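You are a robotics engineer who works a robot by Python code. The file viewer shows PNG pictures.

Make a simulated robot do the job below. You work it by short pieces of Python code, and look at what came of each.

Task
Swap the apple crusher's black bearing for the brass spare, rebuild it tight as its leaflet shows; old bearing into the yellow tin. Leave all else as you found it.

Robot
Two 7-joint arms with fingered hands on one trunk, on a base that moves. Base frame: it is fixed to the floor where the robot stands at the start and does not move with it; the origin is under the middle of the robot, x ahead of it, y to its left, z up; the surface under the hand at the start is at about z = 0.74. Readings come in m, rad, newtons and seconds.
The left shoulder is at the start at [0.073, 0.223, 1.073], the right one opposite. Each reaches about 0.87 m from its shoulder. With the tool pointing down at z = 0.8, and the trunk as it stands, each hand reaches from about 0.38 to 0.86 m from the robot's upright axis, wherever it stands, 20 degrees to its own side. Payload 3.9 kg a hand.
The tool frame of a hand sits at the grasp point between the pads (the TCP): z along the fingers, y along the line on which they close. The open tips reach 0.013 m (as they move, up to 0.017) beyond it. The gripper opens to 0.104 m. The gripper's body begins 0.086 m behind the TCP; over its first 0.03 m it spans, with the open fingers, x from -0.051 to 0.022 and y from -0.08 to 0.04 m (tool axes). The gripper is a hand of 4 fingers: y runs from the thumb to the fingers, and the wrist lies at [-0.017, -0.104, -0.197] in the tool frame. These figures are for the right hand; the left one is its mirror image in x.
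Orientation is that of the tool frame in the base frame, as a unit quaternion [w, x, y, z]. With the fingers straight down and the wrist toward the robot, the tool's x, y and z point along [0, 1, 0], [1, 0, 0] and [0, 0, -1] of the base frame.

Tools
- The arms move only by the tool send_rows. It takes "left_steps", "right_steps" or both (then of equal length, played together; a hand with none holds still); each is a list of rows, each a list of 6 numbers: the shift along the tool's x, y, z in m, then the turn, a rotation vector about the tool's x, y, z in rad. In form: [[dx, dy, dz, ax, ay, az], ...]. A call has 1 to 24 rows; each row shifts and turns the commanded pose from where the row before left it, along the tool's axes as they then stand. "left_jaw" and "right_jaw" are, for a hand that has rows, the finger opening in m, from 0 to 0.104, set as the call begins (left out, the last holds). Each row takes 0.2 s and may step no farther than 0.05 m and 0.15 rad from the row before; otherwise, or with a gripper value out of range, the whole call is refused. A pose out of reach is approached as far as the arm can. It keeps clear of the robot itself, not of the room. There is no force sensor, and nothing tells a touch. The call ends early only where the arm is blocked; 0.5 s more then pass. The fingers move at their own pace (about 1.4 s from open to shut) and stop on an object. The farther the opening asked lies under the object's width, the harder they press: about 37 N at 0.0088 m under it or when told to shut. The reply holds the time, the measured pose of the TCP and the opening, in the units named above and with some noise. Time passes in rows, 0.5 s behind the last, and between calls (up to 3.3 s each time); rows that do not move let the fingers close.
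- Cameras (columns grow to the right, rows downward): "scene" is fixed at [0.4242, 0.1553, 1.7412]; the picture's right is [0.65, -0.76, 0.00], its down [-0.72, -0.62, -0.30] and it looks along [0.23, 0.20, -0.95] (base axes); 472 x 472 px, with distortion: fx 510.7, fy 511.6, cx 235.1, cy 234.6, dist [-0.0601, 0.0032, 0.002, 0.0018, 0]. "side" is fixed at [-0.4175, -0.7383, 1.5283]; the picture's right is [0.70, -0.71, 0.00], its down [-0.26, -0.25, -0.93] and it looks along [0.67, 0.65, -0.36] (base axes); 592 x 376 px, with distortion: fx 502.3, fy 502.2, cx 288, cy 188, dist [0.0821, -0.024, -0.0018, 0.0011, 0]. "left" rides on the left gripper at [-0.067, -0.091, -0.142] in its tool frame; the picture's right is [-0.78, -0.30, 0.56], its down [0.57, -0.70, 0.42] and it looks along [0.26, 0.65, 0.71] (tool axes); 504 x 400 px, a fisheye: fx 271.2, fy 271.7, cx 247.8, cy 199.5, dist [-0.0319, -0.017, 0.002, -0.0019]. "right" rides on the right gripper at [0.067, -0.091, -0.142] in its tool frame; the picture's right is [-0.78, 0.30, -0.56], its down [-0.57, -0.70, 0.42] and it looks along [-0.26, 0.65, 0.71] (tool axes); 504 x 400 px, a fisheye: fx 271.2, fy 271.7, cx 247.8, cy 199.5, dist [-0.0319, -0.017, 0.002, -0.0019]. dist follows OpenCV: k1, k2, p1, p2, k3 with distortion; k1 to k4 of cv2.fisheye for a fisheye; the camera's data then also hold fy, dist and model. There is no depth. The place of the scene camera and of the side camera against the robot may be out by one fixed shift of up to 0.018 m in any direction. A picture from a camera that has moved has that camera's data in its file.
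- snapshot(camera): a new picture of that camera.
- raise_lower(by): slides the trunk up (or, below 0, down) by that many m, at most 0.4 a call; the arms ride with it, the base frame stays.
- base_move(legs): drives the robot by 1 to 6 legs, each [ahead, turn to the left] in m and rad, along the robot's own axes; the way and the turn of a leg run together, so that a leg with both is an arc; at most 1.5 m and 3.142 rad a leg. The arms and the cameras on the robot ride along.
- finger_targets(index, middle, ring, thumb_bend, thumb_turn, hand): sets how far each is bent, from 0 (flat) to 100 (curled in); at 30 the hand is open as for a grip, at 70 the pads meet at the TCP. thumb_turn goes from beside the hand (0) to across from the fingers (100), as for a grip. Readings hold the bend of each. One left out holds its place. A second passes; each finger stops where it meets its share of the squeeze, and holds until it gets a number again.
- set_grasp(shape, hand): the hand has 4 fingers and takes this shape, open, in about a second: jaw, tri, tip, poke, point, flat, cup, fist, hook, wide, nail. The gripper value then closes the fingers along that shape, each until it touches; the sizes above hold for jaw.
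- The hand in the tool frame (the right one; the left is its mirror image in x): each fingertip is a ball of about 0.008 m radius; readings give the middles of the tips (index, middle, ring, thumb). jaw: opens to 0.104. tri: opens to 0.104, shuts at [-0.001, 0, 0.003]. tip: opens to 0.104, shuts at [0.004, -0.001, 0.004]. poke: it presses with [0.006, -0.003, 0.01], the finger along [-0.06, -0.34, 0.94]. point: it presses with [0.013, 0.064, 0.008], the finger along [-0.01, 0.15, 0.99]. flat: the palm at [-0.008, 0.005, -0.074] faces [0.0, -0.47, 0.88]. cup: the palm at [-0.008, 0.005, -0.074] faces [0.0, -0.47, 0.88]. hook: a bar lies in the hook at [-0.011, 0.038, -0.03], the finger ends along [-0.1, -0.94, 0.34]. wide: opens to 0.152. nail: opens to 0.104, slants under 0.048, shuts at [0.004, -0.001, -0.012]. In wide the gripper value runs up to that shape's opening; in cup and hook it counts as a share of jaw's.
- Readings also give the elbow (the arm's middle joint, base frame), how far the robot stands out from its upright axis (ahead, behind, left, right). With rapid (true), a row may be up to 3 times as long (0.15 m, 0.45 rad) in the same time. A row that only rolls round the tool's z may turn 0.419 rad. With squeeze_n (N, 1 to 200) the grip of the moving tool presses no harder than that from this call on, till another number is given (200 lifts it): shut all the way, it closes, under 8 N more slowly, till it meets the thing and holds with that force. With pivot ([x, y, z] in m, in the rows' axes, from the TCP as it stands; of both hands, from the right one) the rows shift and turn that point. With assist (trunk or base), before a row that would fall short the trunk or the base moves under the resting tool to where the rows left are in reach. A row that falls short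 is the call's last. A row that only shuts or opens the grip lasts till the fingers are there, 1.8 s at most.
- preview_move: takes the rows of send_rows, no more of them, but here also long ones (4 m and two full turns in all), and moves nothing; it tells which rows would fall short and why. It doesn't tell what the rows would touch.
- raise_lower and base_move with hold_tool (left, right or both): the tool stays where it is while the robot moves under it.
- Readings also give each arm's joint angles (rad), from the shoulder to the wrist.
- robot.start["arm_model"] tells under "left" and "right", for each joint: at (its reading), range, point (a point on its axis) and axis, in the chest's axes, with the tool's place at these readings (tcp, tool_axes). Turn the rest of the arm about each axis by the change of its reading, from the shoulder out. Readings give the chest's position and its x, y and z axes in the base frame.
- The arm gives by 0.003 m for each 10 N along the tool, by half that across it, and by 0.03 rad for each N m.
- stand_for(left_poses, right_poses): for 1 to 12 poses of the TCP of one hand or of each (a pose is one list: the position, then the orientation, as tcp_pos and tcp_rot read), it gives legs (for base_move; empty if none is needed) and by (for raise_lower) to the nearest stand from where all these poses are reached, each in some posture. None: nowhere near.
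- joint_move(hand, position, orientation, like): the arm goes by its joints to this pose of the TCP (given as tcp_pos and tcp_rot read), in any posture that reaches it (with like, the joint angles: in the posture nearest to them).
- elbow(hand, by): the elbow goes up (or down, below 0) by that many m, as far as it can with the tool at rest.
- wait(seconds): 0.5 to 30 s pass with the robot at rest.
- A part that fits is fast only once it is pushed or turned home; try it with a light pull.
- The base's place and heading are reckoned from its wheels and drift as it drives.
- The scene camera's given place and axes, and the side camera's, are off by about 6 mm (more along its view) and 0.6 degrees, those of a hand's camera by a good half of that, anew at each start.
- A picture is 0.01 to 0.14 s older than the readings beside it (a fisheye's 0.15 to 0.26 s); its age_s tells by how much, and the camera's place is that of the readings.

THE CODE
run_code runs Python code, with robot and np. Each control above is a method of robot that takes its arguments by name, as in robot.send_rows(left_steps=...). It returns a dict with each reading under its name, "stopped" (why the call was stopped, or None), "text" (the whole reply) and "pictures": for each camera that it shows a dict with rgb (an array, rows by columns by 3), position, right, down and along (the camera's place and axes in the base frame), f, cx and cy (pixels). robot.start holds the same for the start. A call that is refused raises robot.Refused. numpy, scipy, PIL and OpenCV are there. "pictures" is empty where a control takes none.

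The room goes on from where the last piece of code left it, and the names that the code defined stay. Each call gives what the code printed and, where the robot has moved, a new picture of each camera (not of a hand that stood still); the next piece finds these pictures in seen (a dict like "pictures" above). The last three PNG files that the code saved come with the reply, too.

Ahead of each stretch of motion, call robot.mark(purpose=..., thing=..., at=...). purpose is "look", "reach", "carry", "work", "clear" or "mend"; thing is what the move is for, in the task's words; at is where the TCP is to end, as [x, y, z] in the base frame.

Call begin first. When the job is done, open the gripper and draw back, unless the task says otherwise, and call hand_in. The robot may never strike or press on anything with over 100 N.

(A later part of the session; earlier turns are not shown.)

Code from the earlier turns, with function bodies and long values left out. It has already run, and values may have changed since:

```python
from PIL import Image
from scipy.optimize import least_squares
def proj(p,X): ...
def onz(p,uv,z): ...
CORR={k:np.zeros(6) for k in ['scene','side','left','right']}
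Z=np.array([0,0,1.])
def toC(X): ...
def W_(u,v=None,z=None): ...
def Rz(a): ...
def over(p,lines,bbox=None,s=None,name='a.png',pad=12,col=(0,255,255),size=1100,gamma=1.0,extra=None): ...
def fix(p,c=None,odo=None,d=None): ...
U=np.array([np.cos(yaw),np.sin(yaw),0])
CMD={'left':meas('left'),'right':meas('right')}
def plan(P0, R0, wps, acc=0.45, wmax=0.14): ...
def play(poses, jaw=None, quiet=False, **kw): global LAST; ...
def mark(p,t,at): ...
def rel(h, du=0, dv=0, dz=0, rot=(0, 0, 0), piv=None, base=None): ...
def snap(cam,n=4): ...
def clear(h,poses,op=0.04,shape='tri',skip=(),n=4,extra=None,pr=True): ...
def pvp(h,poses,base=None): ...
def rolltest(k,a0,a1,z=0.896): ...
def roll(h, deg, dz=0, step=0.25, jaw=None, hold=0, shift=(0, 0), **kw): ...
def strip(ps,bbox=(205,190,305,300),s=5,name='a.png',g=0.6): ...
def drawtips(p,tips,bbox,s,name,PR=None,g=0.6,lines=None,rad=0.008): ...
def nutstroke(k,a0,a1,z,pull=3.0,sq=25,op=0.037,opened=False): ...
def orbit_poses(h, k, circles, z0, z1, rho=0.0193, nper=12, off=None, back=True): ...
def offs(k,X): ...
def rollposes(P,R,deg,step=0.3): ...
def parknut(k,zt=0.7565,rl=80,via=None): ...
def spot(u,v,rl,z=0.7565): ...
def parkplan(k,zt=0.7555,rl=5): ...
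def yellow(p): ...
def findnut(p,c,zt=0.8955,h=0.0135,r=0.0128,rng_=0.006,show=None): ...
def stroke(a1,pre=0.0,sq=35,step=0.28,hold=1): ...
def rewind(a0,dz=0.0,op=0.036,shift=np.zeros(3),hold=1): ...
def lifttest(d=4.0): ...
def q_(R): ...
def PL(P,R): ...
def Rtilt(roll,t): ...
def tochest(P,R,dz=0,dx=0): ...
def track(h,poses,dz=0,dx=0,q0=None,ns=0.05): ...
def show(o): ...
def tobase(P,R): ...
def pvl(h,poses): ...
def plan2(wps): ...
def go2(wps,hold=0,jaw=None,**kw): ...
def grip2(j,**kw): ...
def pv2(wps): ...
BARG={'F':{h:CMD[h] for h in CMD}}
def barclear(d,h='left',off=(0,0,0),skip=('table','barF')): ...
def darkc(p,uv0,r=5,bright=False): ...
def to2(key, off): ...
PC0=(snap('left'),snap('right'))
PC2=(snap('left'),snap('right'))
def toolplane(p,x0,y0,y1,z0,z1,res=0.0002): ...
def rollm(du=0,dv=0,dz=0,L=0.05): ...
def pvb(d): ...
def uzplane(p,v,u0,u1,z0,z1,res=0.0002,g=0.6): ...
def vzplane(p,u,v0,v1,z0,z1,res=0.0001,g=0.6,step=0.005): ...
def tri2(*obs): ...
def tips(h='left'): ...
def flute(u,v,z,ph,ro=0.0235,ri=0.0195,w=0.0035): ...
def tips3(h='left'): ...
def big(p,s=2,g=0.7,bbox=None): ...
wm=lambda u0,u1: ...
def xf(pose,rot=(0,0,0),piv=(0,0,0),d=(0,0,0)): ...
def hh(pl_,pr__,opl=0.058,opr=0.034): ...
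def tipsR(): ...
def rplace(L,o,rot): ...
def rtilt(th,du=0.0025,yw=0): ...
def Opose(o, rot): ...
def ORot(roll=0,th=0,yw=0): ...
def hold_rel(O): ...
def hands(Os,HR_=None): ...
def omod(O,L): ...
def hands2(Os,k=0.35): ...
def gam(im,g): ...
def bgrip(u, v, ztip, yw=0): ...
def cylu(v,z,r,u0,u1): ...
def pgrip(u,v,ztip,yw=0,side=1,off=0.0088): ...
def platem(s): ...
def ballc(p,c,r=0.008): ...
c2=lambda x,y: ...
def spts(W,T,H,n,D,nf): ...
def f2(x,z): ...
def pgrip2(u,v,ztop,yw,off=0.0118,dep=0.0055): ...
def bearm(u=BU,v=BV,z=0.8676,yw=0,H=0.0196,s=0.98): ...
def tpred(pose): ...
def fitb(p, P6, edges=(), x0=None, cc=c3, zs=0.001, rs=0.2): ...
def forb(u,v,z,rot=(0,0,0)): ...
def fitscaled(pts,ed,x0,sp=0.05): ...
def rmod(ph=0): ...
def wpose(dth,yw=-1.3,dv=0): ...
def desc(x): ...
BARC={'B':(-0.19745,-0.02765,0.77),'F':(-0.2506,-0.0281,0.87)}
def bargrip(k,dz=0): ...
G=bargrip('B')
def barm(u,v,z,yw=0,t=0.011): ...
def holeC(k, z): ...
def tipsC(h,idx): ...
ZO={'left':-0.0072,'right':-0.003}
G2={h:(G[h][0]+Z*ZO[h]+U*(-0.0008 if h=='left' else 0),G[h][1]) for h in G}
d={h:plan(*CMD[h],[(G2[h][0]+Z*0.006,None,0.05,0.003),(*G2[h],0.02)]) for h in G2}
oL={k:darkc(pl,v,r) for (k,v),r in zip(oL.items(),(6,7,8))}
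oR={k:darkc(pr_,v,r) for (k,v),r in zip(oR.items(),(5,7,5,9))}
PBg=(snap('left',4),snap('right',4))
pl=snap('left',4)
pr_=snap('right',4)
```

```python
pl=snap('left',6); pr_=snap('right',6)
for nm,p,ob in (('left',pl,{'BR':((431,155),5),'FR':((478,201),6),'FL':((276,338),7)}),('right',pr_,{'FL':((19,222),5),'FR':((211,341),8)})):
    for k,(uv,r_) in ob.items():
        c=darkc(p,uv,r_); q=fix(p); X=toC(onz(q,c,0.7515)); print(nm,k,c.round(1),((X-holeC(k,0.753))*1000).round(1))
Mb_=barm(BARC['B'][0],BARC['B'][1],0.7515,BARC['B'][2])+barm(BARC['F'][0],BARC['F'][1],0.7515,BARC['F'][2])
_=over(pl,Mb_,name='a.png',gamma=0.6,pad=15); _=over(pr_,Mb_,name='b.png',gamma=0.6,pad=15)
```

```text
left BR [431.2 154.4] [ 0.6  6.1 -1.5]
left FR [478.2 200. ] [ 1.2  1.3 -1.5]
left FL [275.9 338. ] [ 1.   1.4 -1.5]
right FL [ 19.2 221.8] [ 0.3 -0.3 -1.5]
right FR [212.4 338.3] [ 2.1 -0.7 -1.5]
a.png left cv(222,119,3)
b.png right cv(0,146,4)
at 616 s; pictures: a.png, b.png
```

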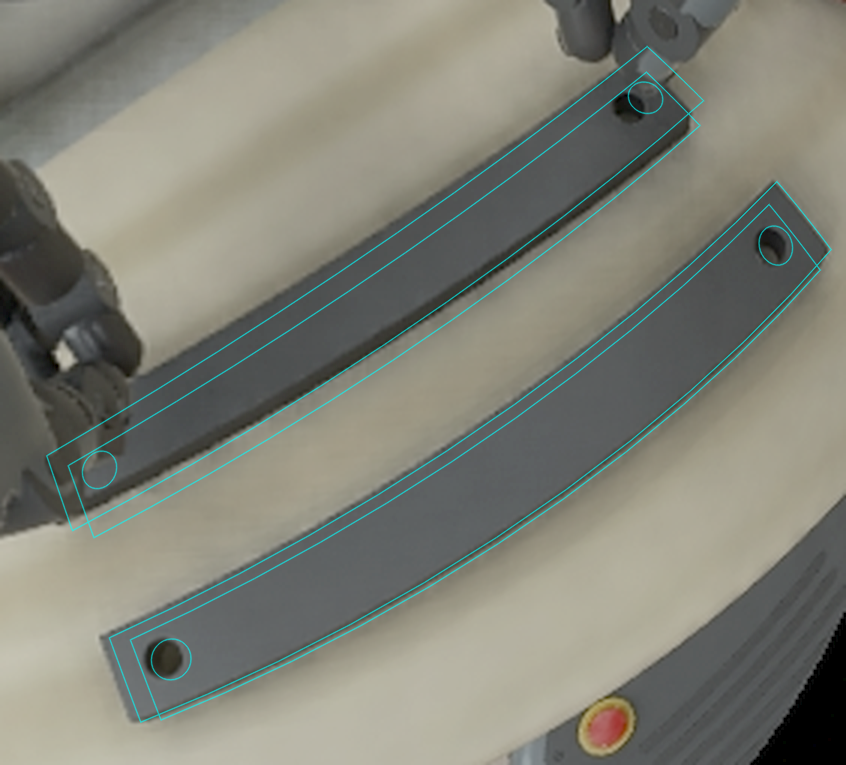

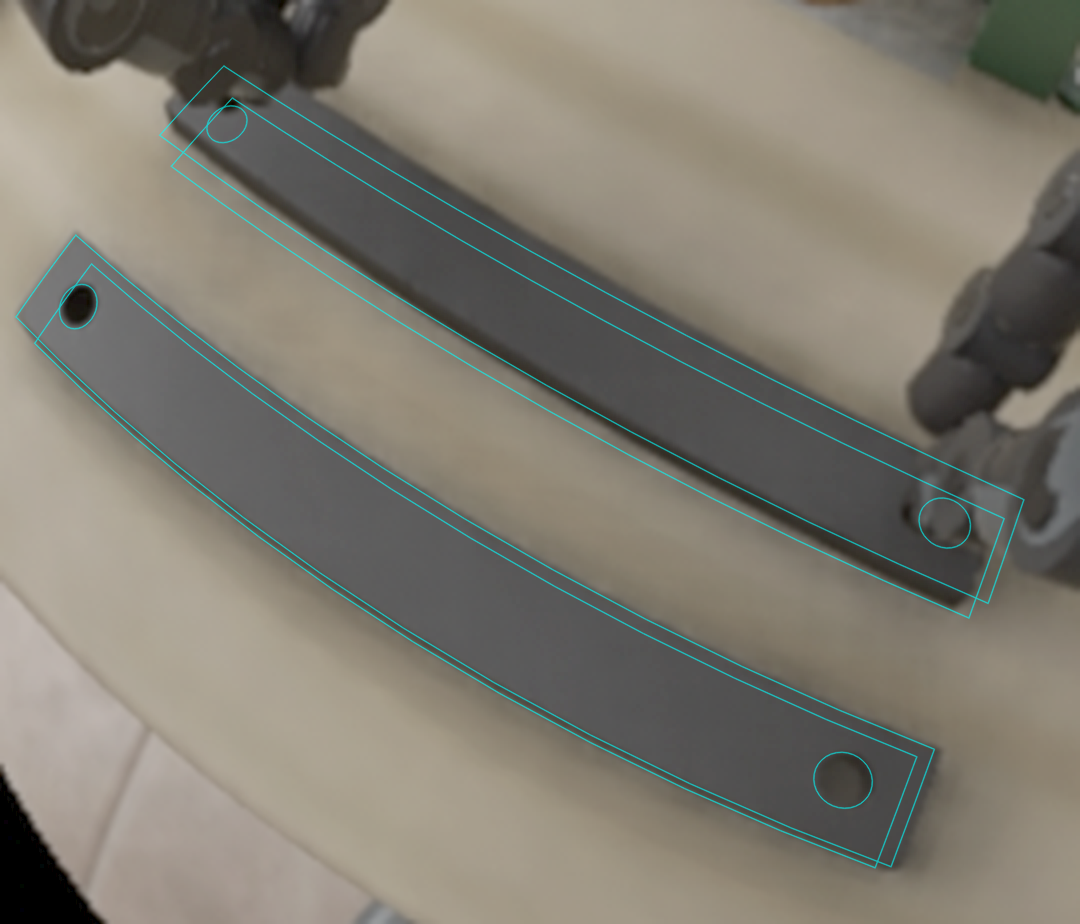

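```python
BARC['B']=(-0.1944,-0.0228,-1.27); G=bargrip('B')
G2={'left':(G['left'][0]-Z*0.0035-U*0.001,G['left'][1]),'right':(G['right'][0]-Z*0.001,G['right'][1])}
mark('mend','back bar',G2['left'][0])
d={h:[CMD[h]]*2+plan(*CMD[h],[(G2[h][0]+Z*0.016,G2[h][1],0.04,0.005),(*G2[h],0.03)]) for h in G2}
r=play({h:p+p[-1:] for h,p in d.items()},{'left':0.037,'right':0.037})
print(tipsC('left',(0,1,3)),tipsC('right',(0,3)))
r=grip2(0.0,squeeze_n=25)
print(tipsC('left',(0,1,3)),tipsC('right',(0,3)))
PBg=(snap('left',4),snap('right',4))
Image.fromarray(np.hstack([big(PBg[0],1.5,0.6),big(PBg[1],1.5,0.6)])).save('a.png')
Image.fromarray(np.hstack([big(PC2[0],1.5,0.6),big(PC2[1],1.5,0.6)])).save('b.png')
```

```text
left t=618.6 C=[-191.4   48.   753. ] roll=-1.4 err mm=[3.1 0.8 2. ] deg=[ 0.2 -0.3 -0.2] open=0.0353 q=[ 0.79  1.07 -2.08  1.84 -0.54 -0.78  2.3 ] 
right t=618.6 C=[-194.7 -103.9  753.2] roll=-1.0 err mm=[ 1.1 -0.1  1.7] deg=[-0.   0.1  0.3] open=0.0367 q=[ 0.63  0.51 -1.91  1.72 -0.27 -1.25  2.43] 
[array([-0.1657,  0.0381,  0.7499]), array([-0.1654,  0.0587,  0.7491]), array([-0.2191,  0.0484,  0.7498])] [array([-0.1686, -0.0947,  0.7526]), array([-0.222 , -0.1033,  0.7509])]
left t=620.1 C=[-191.8   47.6  752.7] roll=-1.5 err mm=[2.8 0.4 1.7] deg=[ 0.2 -0.1 -0.2] open=0.0192 q=[ 0.79  1.07 -2.08  1.84 -0.54 -0.78  2.3 ] 
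right t=620.1 C=[-195.2 -103.7  753.3] roll=-1.0 err mm=[0.6 0.1 1.8] deg=[-0.   0.4  0.2] open=0.0195 q=[ 0.63  0.51 -1.91  1.72 -0.27 -1.25  2.43] 
[array([-0.1774,  0.0397,  0.7491]), array([-0.1779,  0.0584,  0.7491]), array([-0.2128,  0.0483,  0.7499])] [array([-0.1814, -0.0948,  0.7513]), array([-0.2153, -0.1022,  0.7503])]
at 620 s; pictures: scene, right, left, side, a.png, b.png
```

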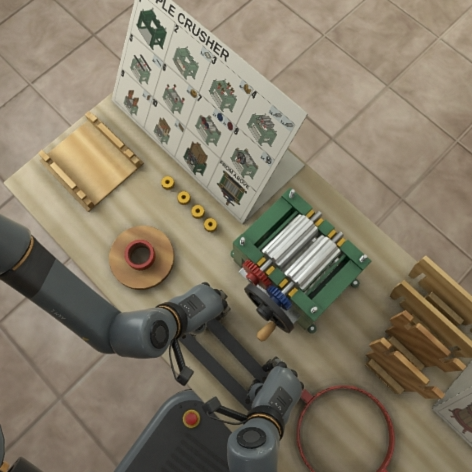

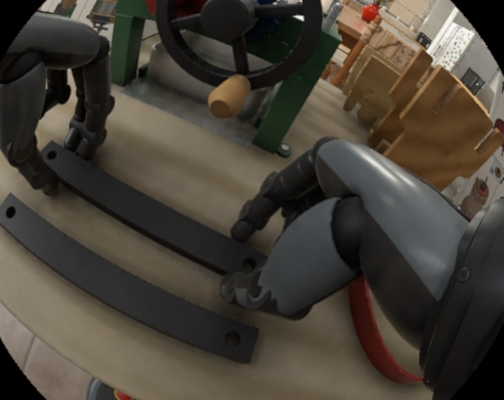

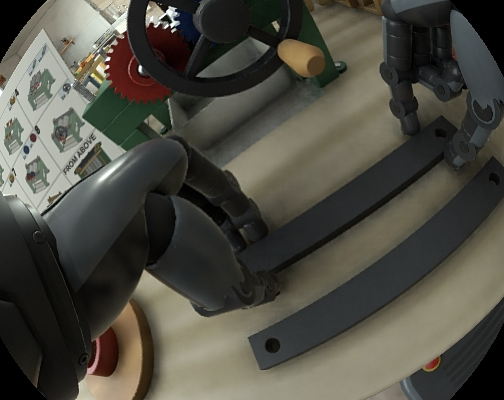

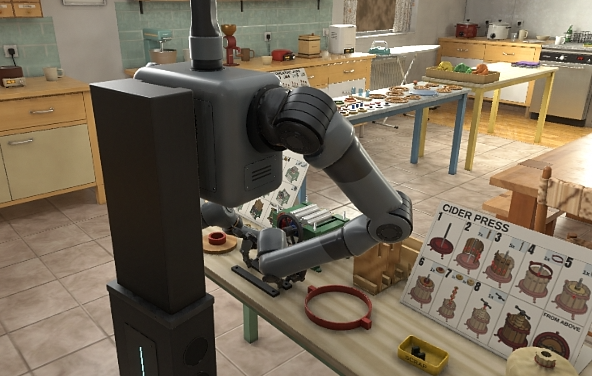

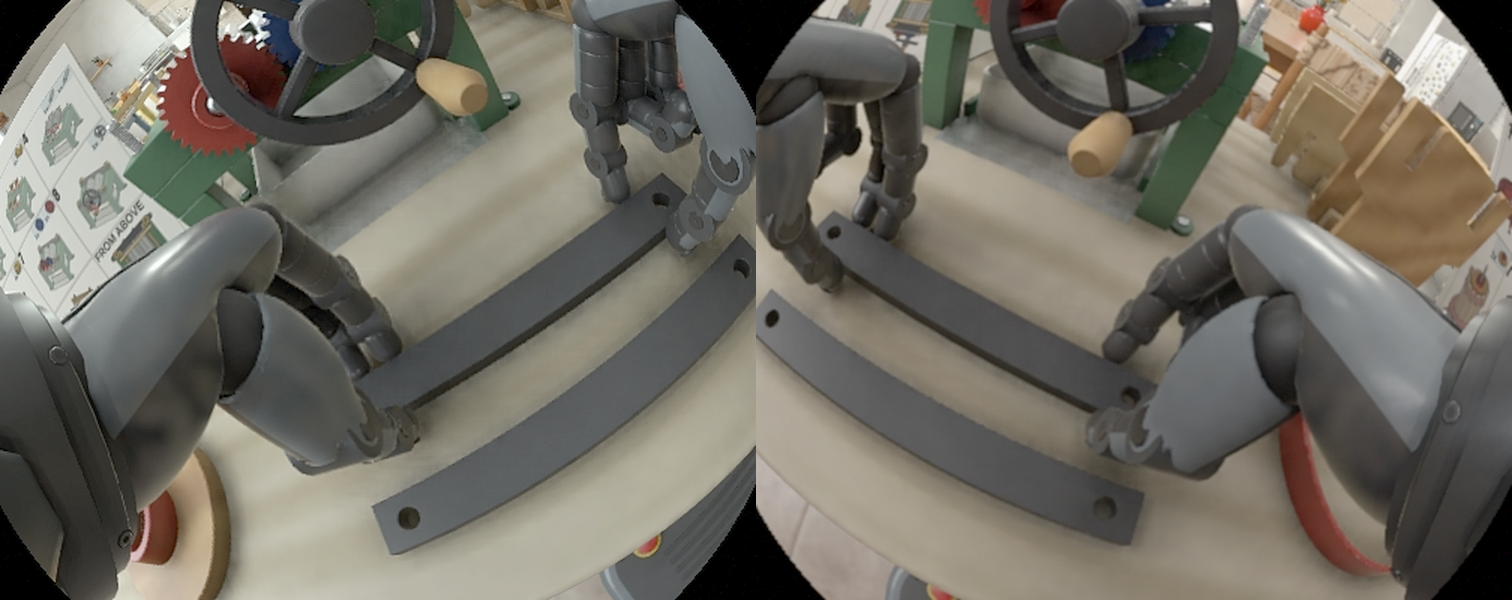

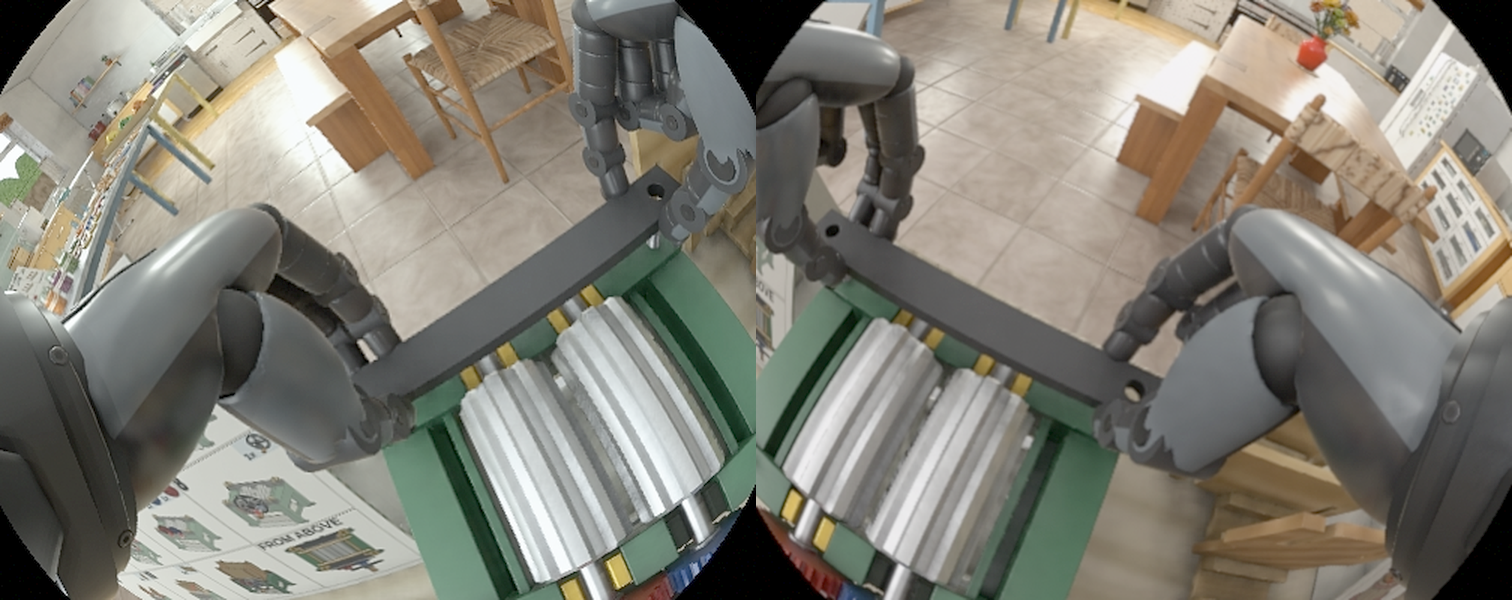

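```python
mark('carry','back bar',BARG['B']['left'][0])
r=go2([((0,0,0.022),0.035)],hold=1)
pl=snap('left',4); pr_=snap('right',4)
print('holes on table',darkc(PBg[0],(440,133),6),darkc(PBg[1],(52,155),5),darkc(PBg[1],(250,264),7))
print('holes lifted',darkc(pl,(440,133),6),darkc(pr_,(52,155),5),darkc(pr_,(250,264),7))
Image.fromarray(np.hstack([big(pl,1.5,0.6),big(pr_,1.5,0.6)])).save('a.png')
```

```text
left t=621.4 C=[-192.8   46.7  772.5] roll=-1.2 err mm=[ 1.7 -0.5 -0.5] deg=[0.  0.1 0.1] open=0.0149 q=[ 0.83  1.12 -2.1   1.92 -0.52 -0.79  2.27] 
right t=621.4 C=[-193.5 -102.8  771.5] roll=-1.7 err mm=[ 2.3  1.  -2. ] deg=[-0.2  0.  -0.4] open=0.0126 q=[ 0.63  0.53 -1.89  1.79 -0.26 -1.29  2.4 ] 
holes on table [440.2157 132.7404] [ 51.5406 154.7082] [249.6124 262.4408]
holes lifted [445.0786 135.2502] [ 47.6562 160.0096] [251.994 254.846]
at 621 s; pictures: scene, right, left, side, a.png
```

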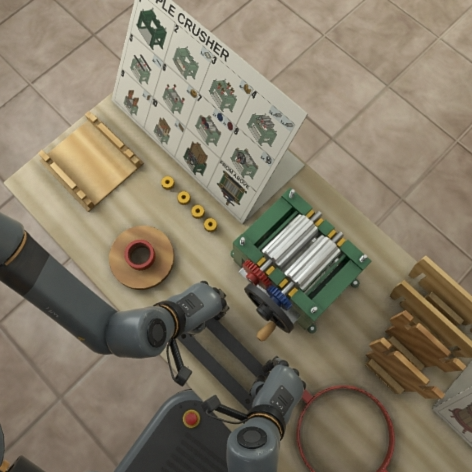

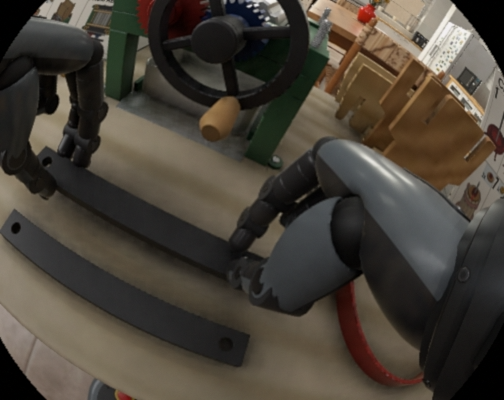

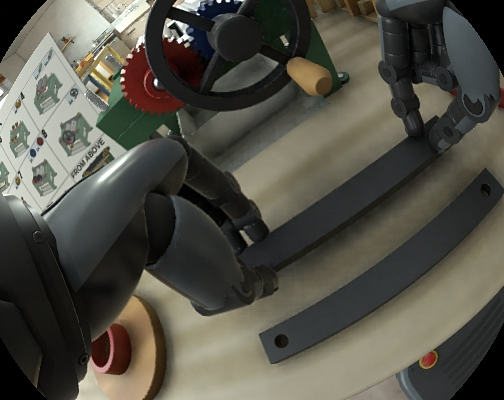

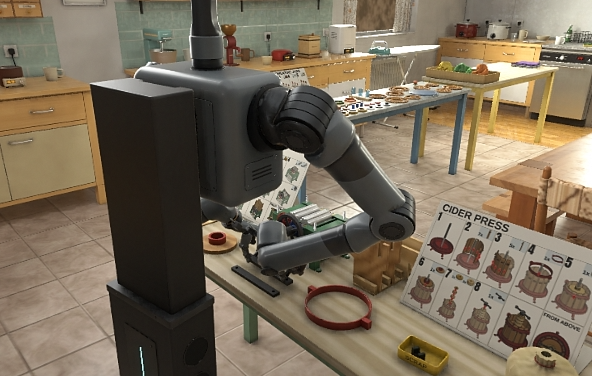

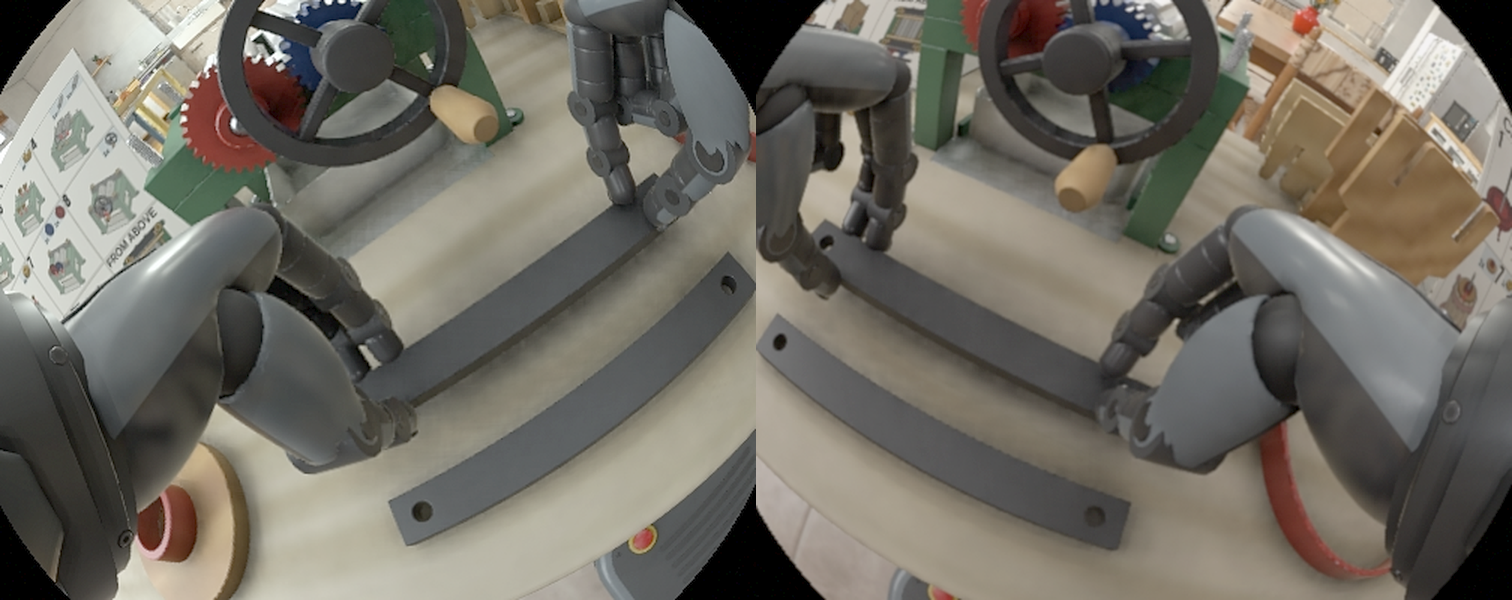

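```python
pd=snap('side',6)
Image.fromarray(np.vstack([np.hstack([big(PBg[1],6,0.55,(5,105,125,215)),big(PBg[0],6,0.55,(370,85,490,195))]),np.hstack([big(pr_,6,0.55,(5,105,125,215)),big(pl,6,0.55,(370,85,490,195))])])).save('a.png')
Image.fromarray(big(pd,12,0.6,(220,235,310,305))).save('b.png')
print(tipsC('left',(0,1,3)),tipsC('right',(0,3)))
```

```text
[array([-0.1784,  0.0389,  0.7688]), array([-0.1795,  0.0571,  0.7692]), array([-0.2138,  0.0473,  0.7697])] [array([-0.184 , -0.0945,  0.7717]), array([-0.2035, -0.1022,  0.7708])]
at 621 s; pictures: a.png, b.png
```

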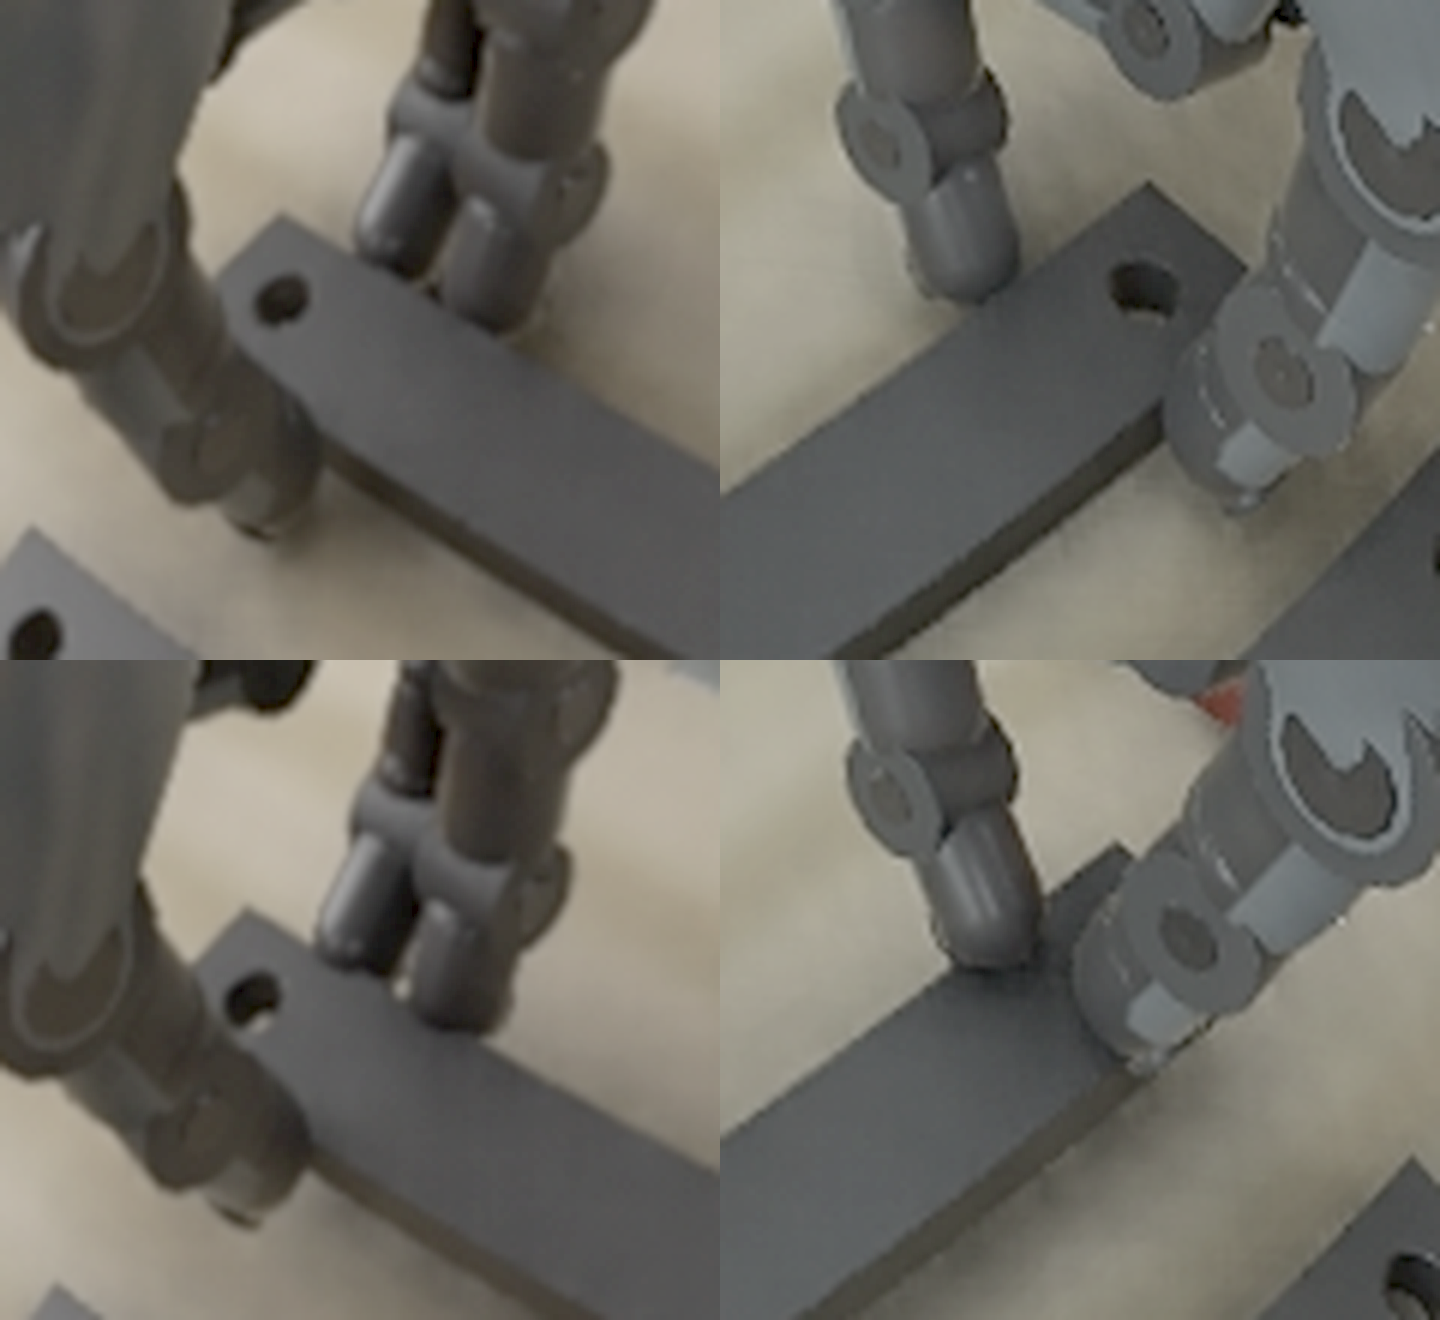

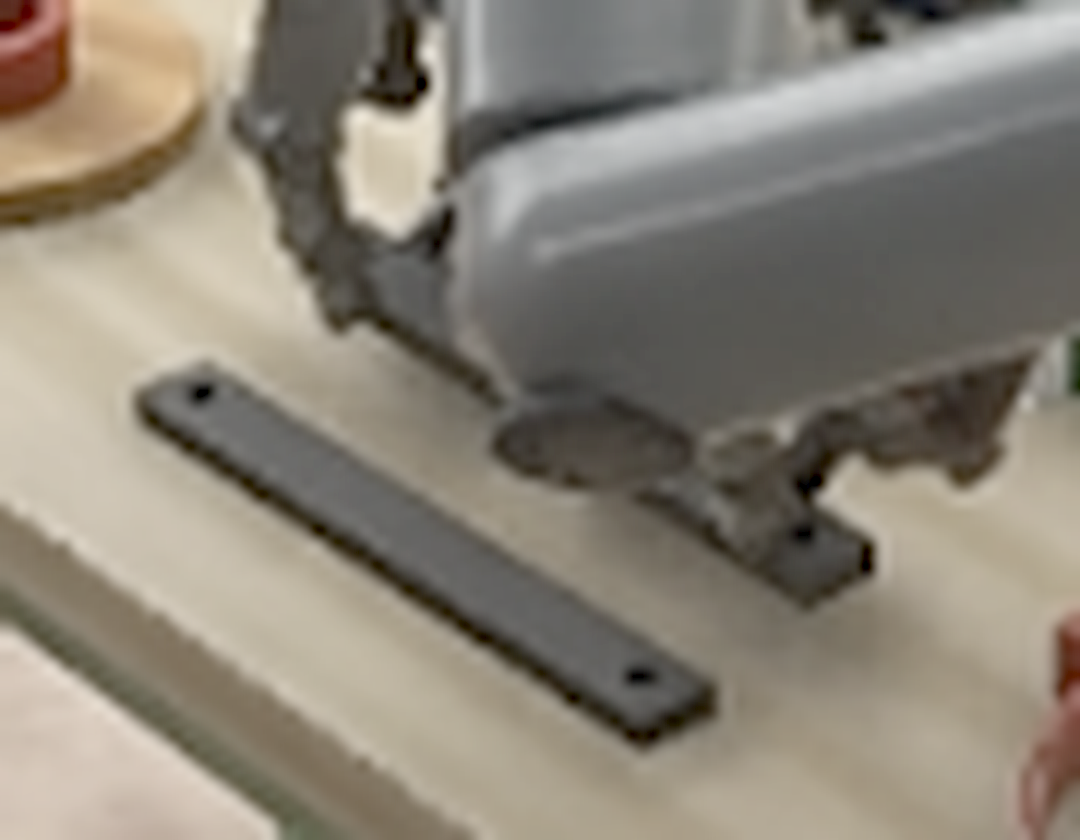

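```python
mark('mend','back bar',CMD['left'][0]-Z*0.021)
d=plan2([((0,0,-0.0205),0.05)]); d['right']=[(p-Z*0*0.0,R) for p,R in plan(*CMD['right'],[(CMD['right'][0]+Z*0.004,None,0.02)])]
r=play(d,{'right':0.037})
print(tipsC('left',(0,1,3)))
def nailgrip(u,v,yw,z):
    Q=Rz(np.radians(yw)); o={}
    for h,s in (('left',1),('right',-1)):
        R=Q@Rtilt(-3*s,-3.5*s); o[h]=(W_(np.array([u,v,0])+Q@np.array([0,0.087*s,z])),R)
    return o
N0=nailgrip(-0.21,-0.0228,-1.27,0.782); print(hh(N0['left'],N0['right'],0.104,0.104))
for h in N0: clear(h,[N0[h]],0.104,shape='jaw')
pl=snap('left',4); pr_=snap('right',4)
Image.fromarray(np.hstack([big(pl,1.5,0.6),big(pr_,1.5,0.6)])).save('a.png')
```

```text
left t=622.4 C=[-193.3   47.1  752.6] roll=-1.3 err mm=[ 1.3 -0.1  0.1] deg=[ 0.1 -0.  -0. ] open=0.0150 q=[ 0.79  1.07 -2.08  1.84 -0.54 -0.78  2.3 ] 
right t=622.4 C=[-194.2 -103.5  778. ] roll=-1.2 err mm=[1.6 0.3 0.5] deg=[-0.3  0.   0.1] open=0.0357 q=[ 0.64  0.54 -1.89  1.81 -0.26 -1.3   2.39] 
[array([-0.1788,  0.0393,  0.7489]), array([-0.1791,  0.0571,  0.7491]), array([-0.2145,  0.0489,  0.7488])]
(np.float64(13.0), array([-0.071, -0.098, -0.15 ]), array([ 0.071, -0.098, -0.15 ]))
clear: table 22mm(row 0, z4) | wheel 38mm(row 0, z-50) | red 52mm(row 0, z-50) | frame 60mm(row 0, z-20)
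clear: table 22mm(row 0, z4) | wheel 22mm(row 0, z-50) | hoop 25mm(row 0, z4) | frame 66mm(row 0, z-20)
at 622 s; pictures: scene, right, left, side, a.png
```

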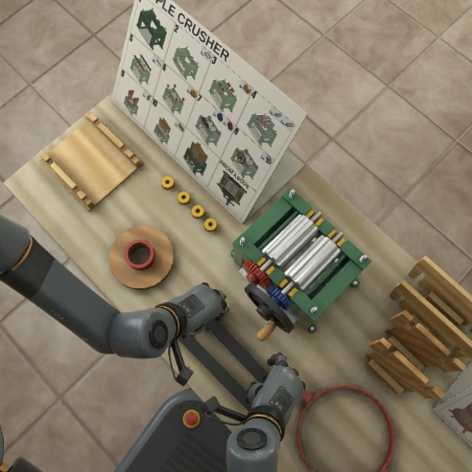

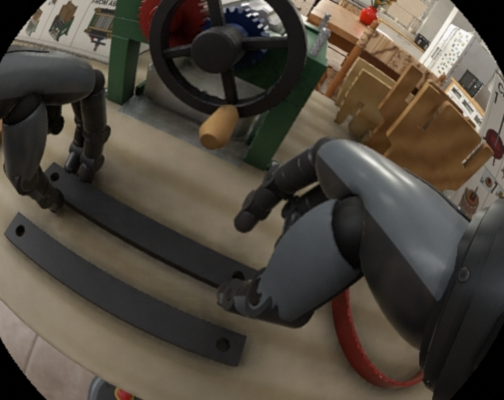

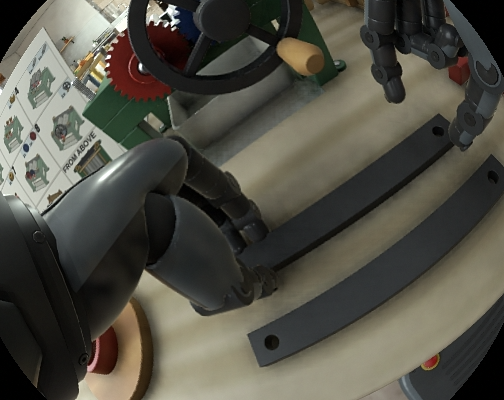

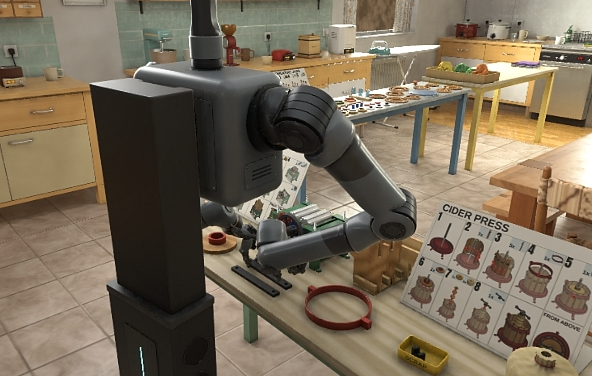

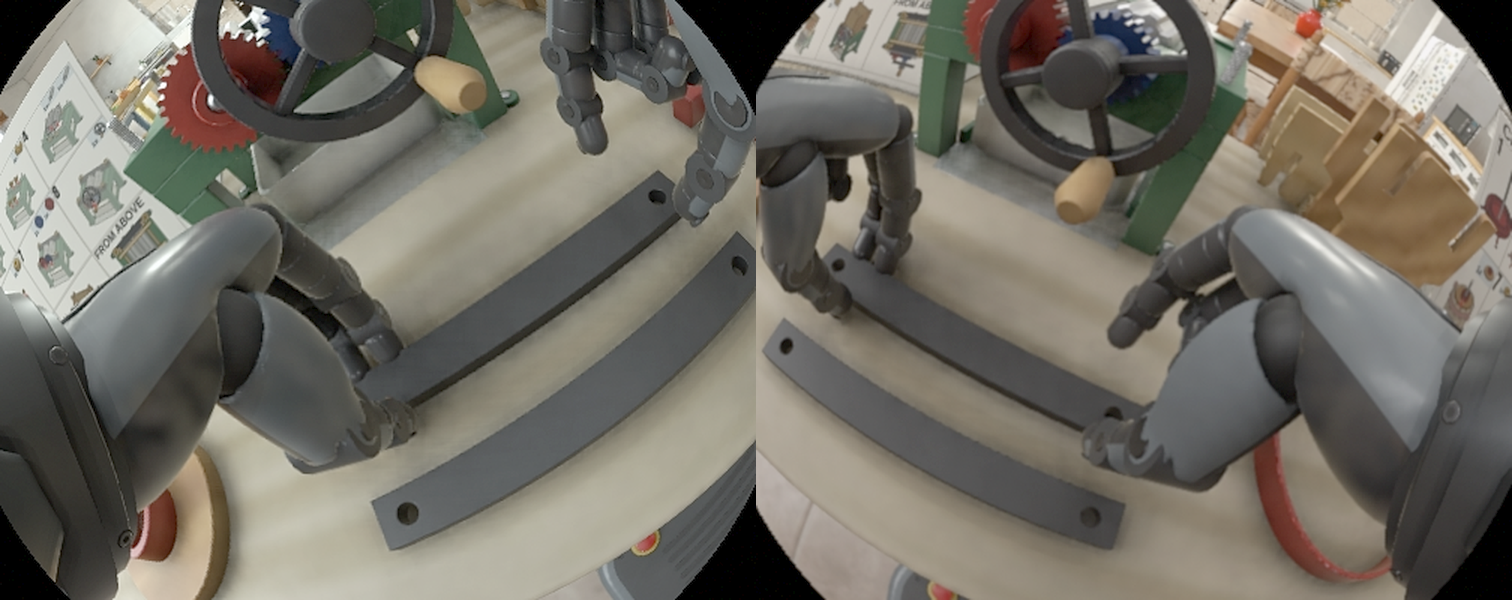

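```python
N0=nailgrip(-0.200,-0.0228,-1.27,0.776)
P,R=CMD['left']
d={'left':[(P,R)]+plan(P,R,[(P+Z*0.02,None,0.06,0.012),(*N0['left'],0.06)]),'right':[CMD['right']]*3+plan(*CMD['right'],[(*N0['right'],0.03)],wmax=0.07)}
print(min(hh(d['left'][min(i,len(d['left'])-1)],d['right'][min(i,len(d['right'])-1)],0.04,0.037)[0] for i in range(10)))
r=play(d,{'left':0.037})
r=robot.set_grasp(shape='nail',hand='left'); LAST=r; print(r['stopped'],r['left_opening'],r['left_fingertips'])
r=robot.set_grasp(shape='nail',hand='right'); LAST=r; print(r['stopped'],r['right_opening'],r['right_fingertips'])
r=grip2(0.034)
print(r['left_fingertips'],r['right_fingertips'])
pl=snap('left',5); pr_=snap('right',5)
Image.fromarray(np.hstack([big(pl,1.5,0.6),big(pr_,1.5,0.6)])).save('a.png')
Image.fromarray(np.hstack([big(pr_,6,0.55,(0,75,120,205)),big(pl,6,0.55,(380,70,500,200))])).save('b.png')
```

```text
13.0
left t=625.1 C=[-196.8   65.1  775.8] roll=-4.4 err mm=[ 1.2  0.9 -0.2] deg=[-0.1 -0.3 -0.2] open=0.0367 q=[ 0.83  1.18 -2.1   1.91 -0.61 -0.71  2.3 ] 
right t=625.1 C=[-200.6 -108.7  776.2] roll=1.7 err mm=[1.3 1.1 0.2] deg=[ 0.1 -0.  -0. ] open=0.0358 q=[ 0.68  0.46 -1.9   1.81 -0.11 -1.45  2.22] 
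None 0.091 [[-0.0115, 0.0573, 0.0034], [0.0107, -0.0028, -0.0416], [0.0294, -0.0071, -0.0542], [0.0003, -0.0586, 0.0015]]
None 0.1014 [[0.0128, 0.0546, 0.0036], [-0.011, -0.0029, -0.0456], [-0.0306, -0.0071, -0.0542], [-0.0008, -0.0599, 0.0012]]
left t=629.0 C=[-196.9   65.1  775.7] roll=-4.4 err mm=[ 1.1  0.9 -0.3] deg=[-0.1 -0.3 -0.2] open=0.0327 q=[ 0.83  1.18 -2.1   1.91 -0.61 -0.71  2.3 ] 
right t=629.0 C=[-200.6 -108.8  776.2] roll=1.5 err mm=[1.3 1.  0.2] deg=[-0.   0.  -0.2] open=0.0338 q=[ 0.68  0.46 -1.9   1.8  -0.11 -1.45  2.22] 
[[-0.0094, 0.0228, -0.0122], [0.0112, -0.004, -0.0462], [0.0294, -0.0071, -0.0542], [-0.0014, -0.0255, -0.0128]] [[0.0094, 0.0244, -0.0121], [-0.011, -0.0029, -0.0456], [-0.0306, -0.0071, -0.0542], [0.0009, -0.0253, -0.0136]]
at 629 s; pictures: scene, right, left, side, a.png, b.png
```

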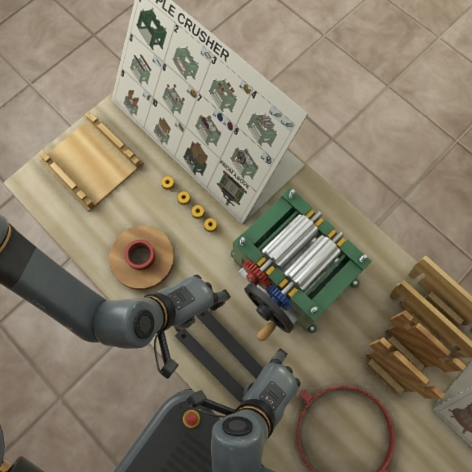

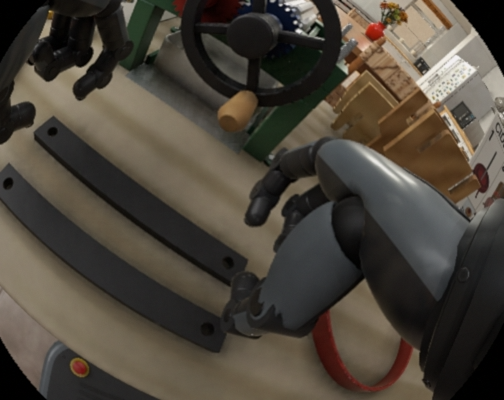

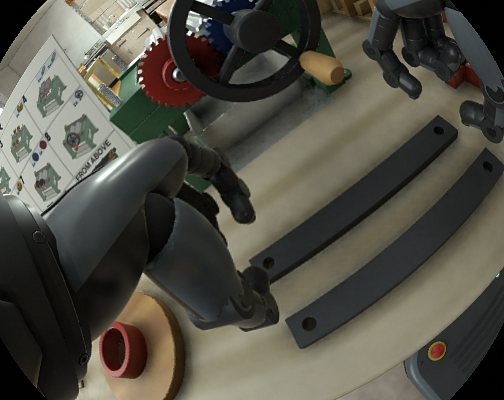

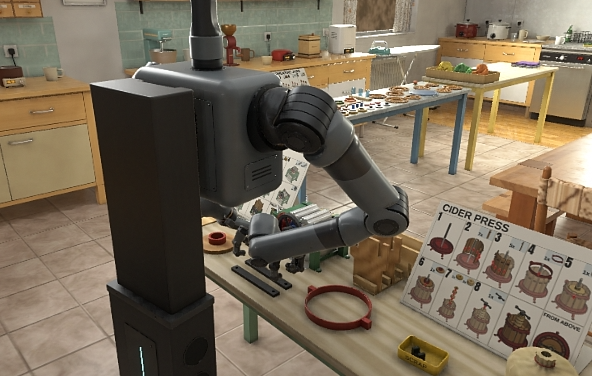

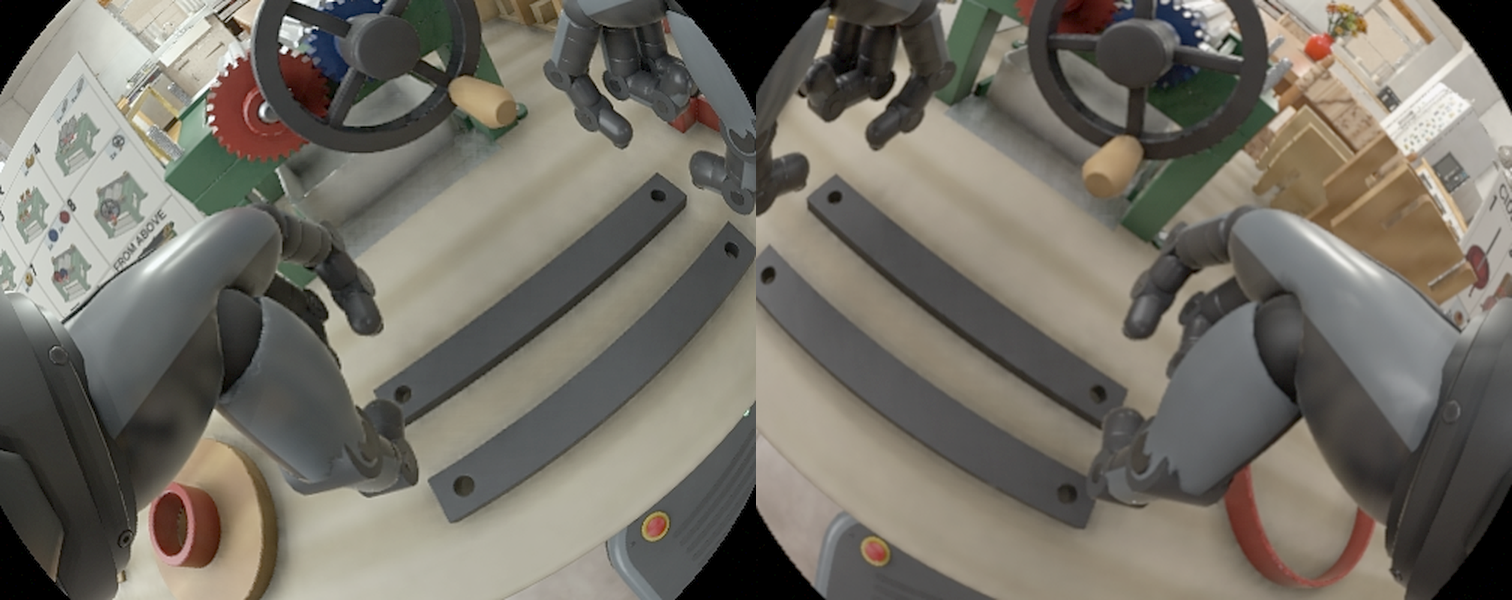

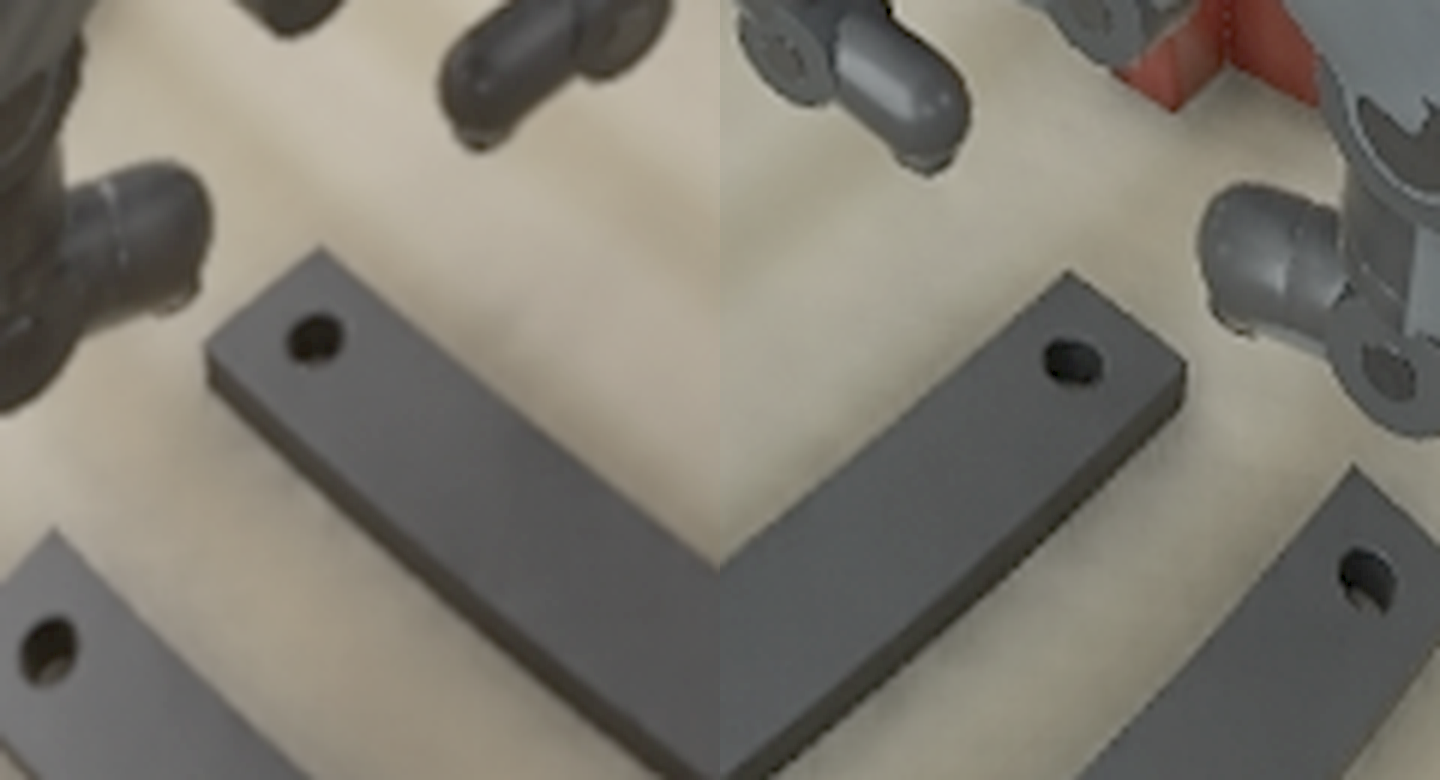

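```python
ms={}
for nm,p,ob in (('left',pl,{'FL':((309,324),8),'FR':((487,166),5),'BL':((269,263),6),'BR':((439,130),5)}),('right',pr_,{'FR':((207,329),8),'FL':((8,183),5),'BL':((52,131),5),'BR':((228,263),7)})):
    for k,(uv,r_) in ob.items():
        c=darkc(p,uv,r_); X=toC(onz(fix(p),c,0.7515)); ms[nm,k]=X; print(nm,k,c.round(1),(X*1000).round(1))
def nailgrip2(XL,XR,z,off=(0.087,0.090),rolls=(-3,6),tilts=(-3,2)):
    d=np.array(XL[:2])-np.array(XR[:2]); yw=np.arctan2(-d[0],d[1]); Q=Rz(yw); o={}
    for h,s,X,of,ro,ti in (('left',1,XL,off[0],rolls[0],tilts[0]),('right',-1,XR,off[1],rolls[1],tilts[1])):
        R=Q@Rtilt(ro,ti); th=np.array([0,-0.0004,-0.0128]); mid=np.array([-s*0.005,-0.0008,-0.0128])
        c=W_(np.array([X[0],X[1],z])+Q@np.array([0,s*(of-0.0857-0.005),0]))
        o[h]=(c-R@mid,R)
    return o
NG=nailgrip2(ms['left','FL'],ms['right','FR'],0.7485); print(desc(NG)); print(hh(NG['left'],NG['right']))
_=pvb({h:[(NG[h][0]+Z*0.02,NG[h][1]),NG[h]] for h in NG})
```

```text
left FL [308.6 323.4] [-251.8   59.6  751.5]
left FR [487.2 165.7] [-249.1 -112.2  751.5]
left BL [268.  262.3] [-195.5   65.3  751.5]
left BR [438.4 130.2] [-197.8 -106.3  751.5]
right FR [207.4 328.3] [-249.  -113.8  751.5]
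right FL [  7.7 182.9] [-251.8   58.8  751.5]
right BL [ 52.1 131.1] [-195.4   64.6  751.5]
right BR [228.2 262.1] [-197.  -108.3  751.5]
{'left': ([-250.8, 60.2, 735.5], [-3.0, -0.1, -2.1]), 'right': ([-247.7, -117.5, 735.5], [2.0, -0.1, 6.9])}
(np.float64(17.0), array([-0.071, -0.098, -0.15 ]), array([ 0.071, -0.098, -0.15 ]))
2 rows: every row is in reach
left
at 629 s; pictures: scene, side
```

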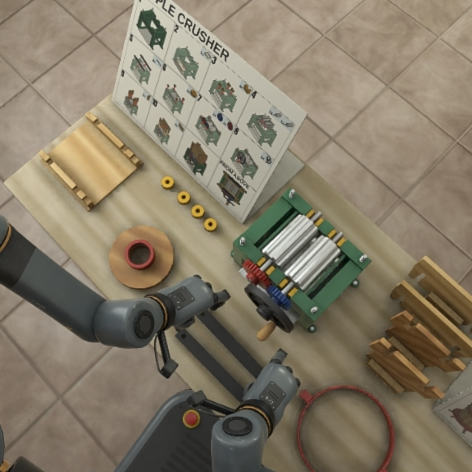

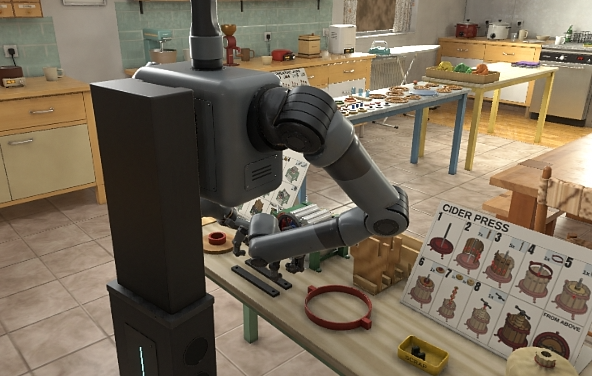

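```python
mark('reach','front bar',NG['left'][0])
d={h:plan(*CMD[h],[(NG[h][0]+Z*0.022,NG[h][1],0.09,0.012),(NG[h][0]+Z*0.006,None,0.04,0.003),(*NG[h],0.02)]) for h in NG}
r=play({h:p+p[-1:] for h,p in d.items()})
print(tipsC('left',(0,3)),tipsC('right',(0,3)))
pl=snap('left',5); pr_=snap('right',5)
Image.fromarray(np.hstack([big(pl,1.5,0.6),big(pr_,1.5,0.6)])).save('a.png')
Image.fromarray(np.hstack([big(pr_,6,0.55,(0,45,120,175)),big(pl,6,0.55,(384,50,504,180))])).save('b.png')
```

```text
left t=630.8 C=[-249.8   60.8  738.1] roll=-2.6 err mm=[1.  0.6 2.6] deg=[-0.1 -1.  -0.6] open=0.0334 q=[ 0.68  1.12 -2.11  1.84 -0.74 -0.82  2.39] 
right t=630.8 C=[-246.  -116.9  740.9] roll=6.8 err mm=[1.7 0.7 5.4] deg=[ 0.2 -0.8 -0.1] open=0.0355 q=[ 0.62  0.41 -2.    1.72 -0.21 -1.43  2.24] 
[array([-0.2277,  0.051 ,  0.7512]), array([-0.2755,  0.0613,  0.7504])] [array([-0.223 , -0.1051,  0.7538]), array([-0.2718, -0.1199,  0.7533])]
at 631 s; pictures: scene, right, left, side, a.png, b.png
```

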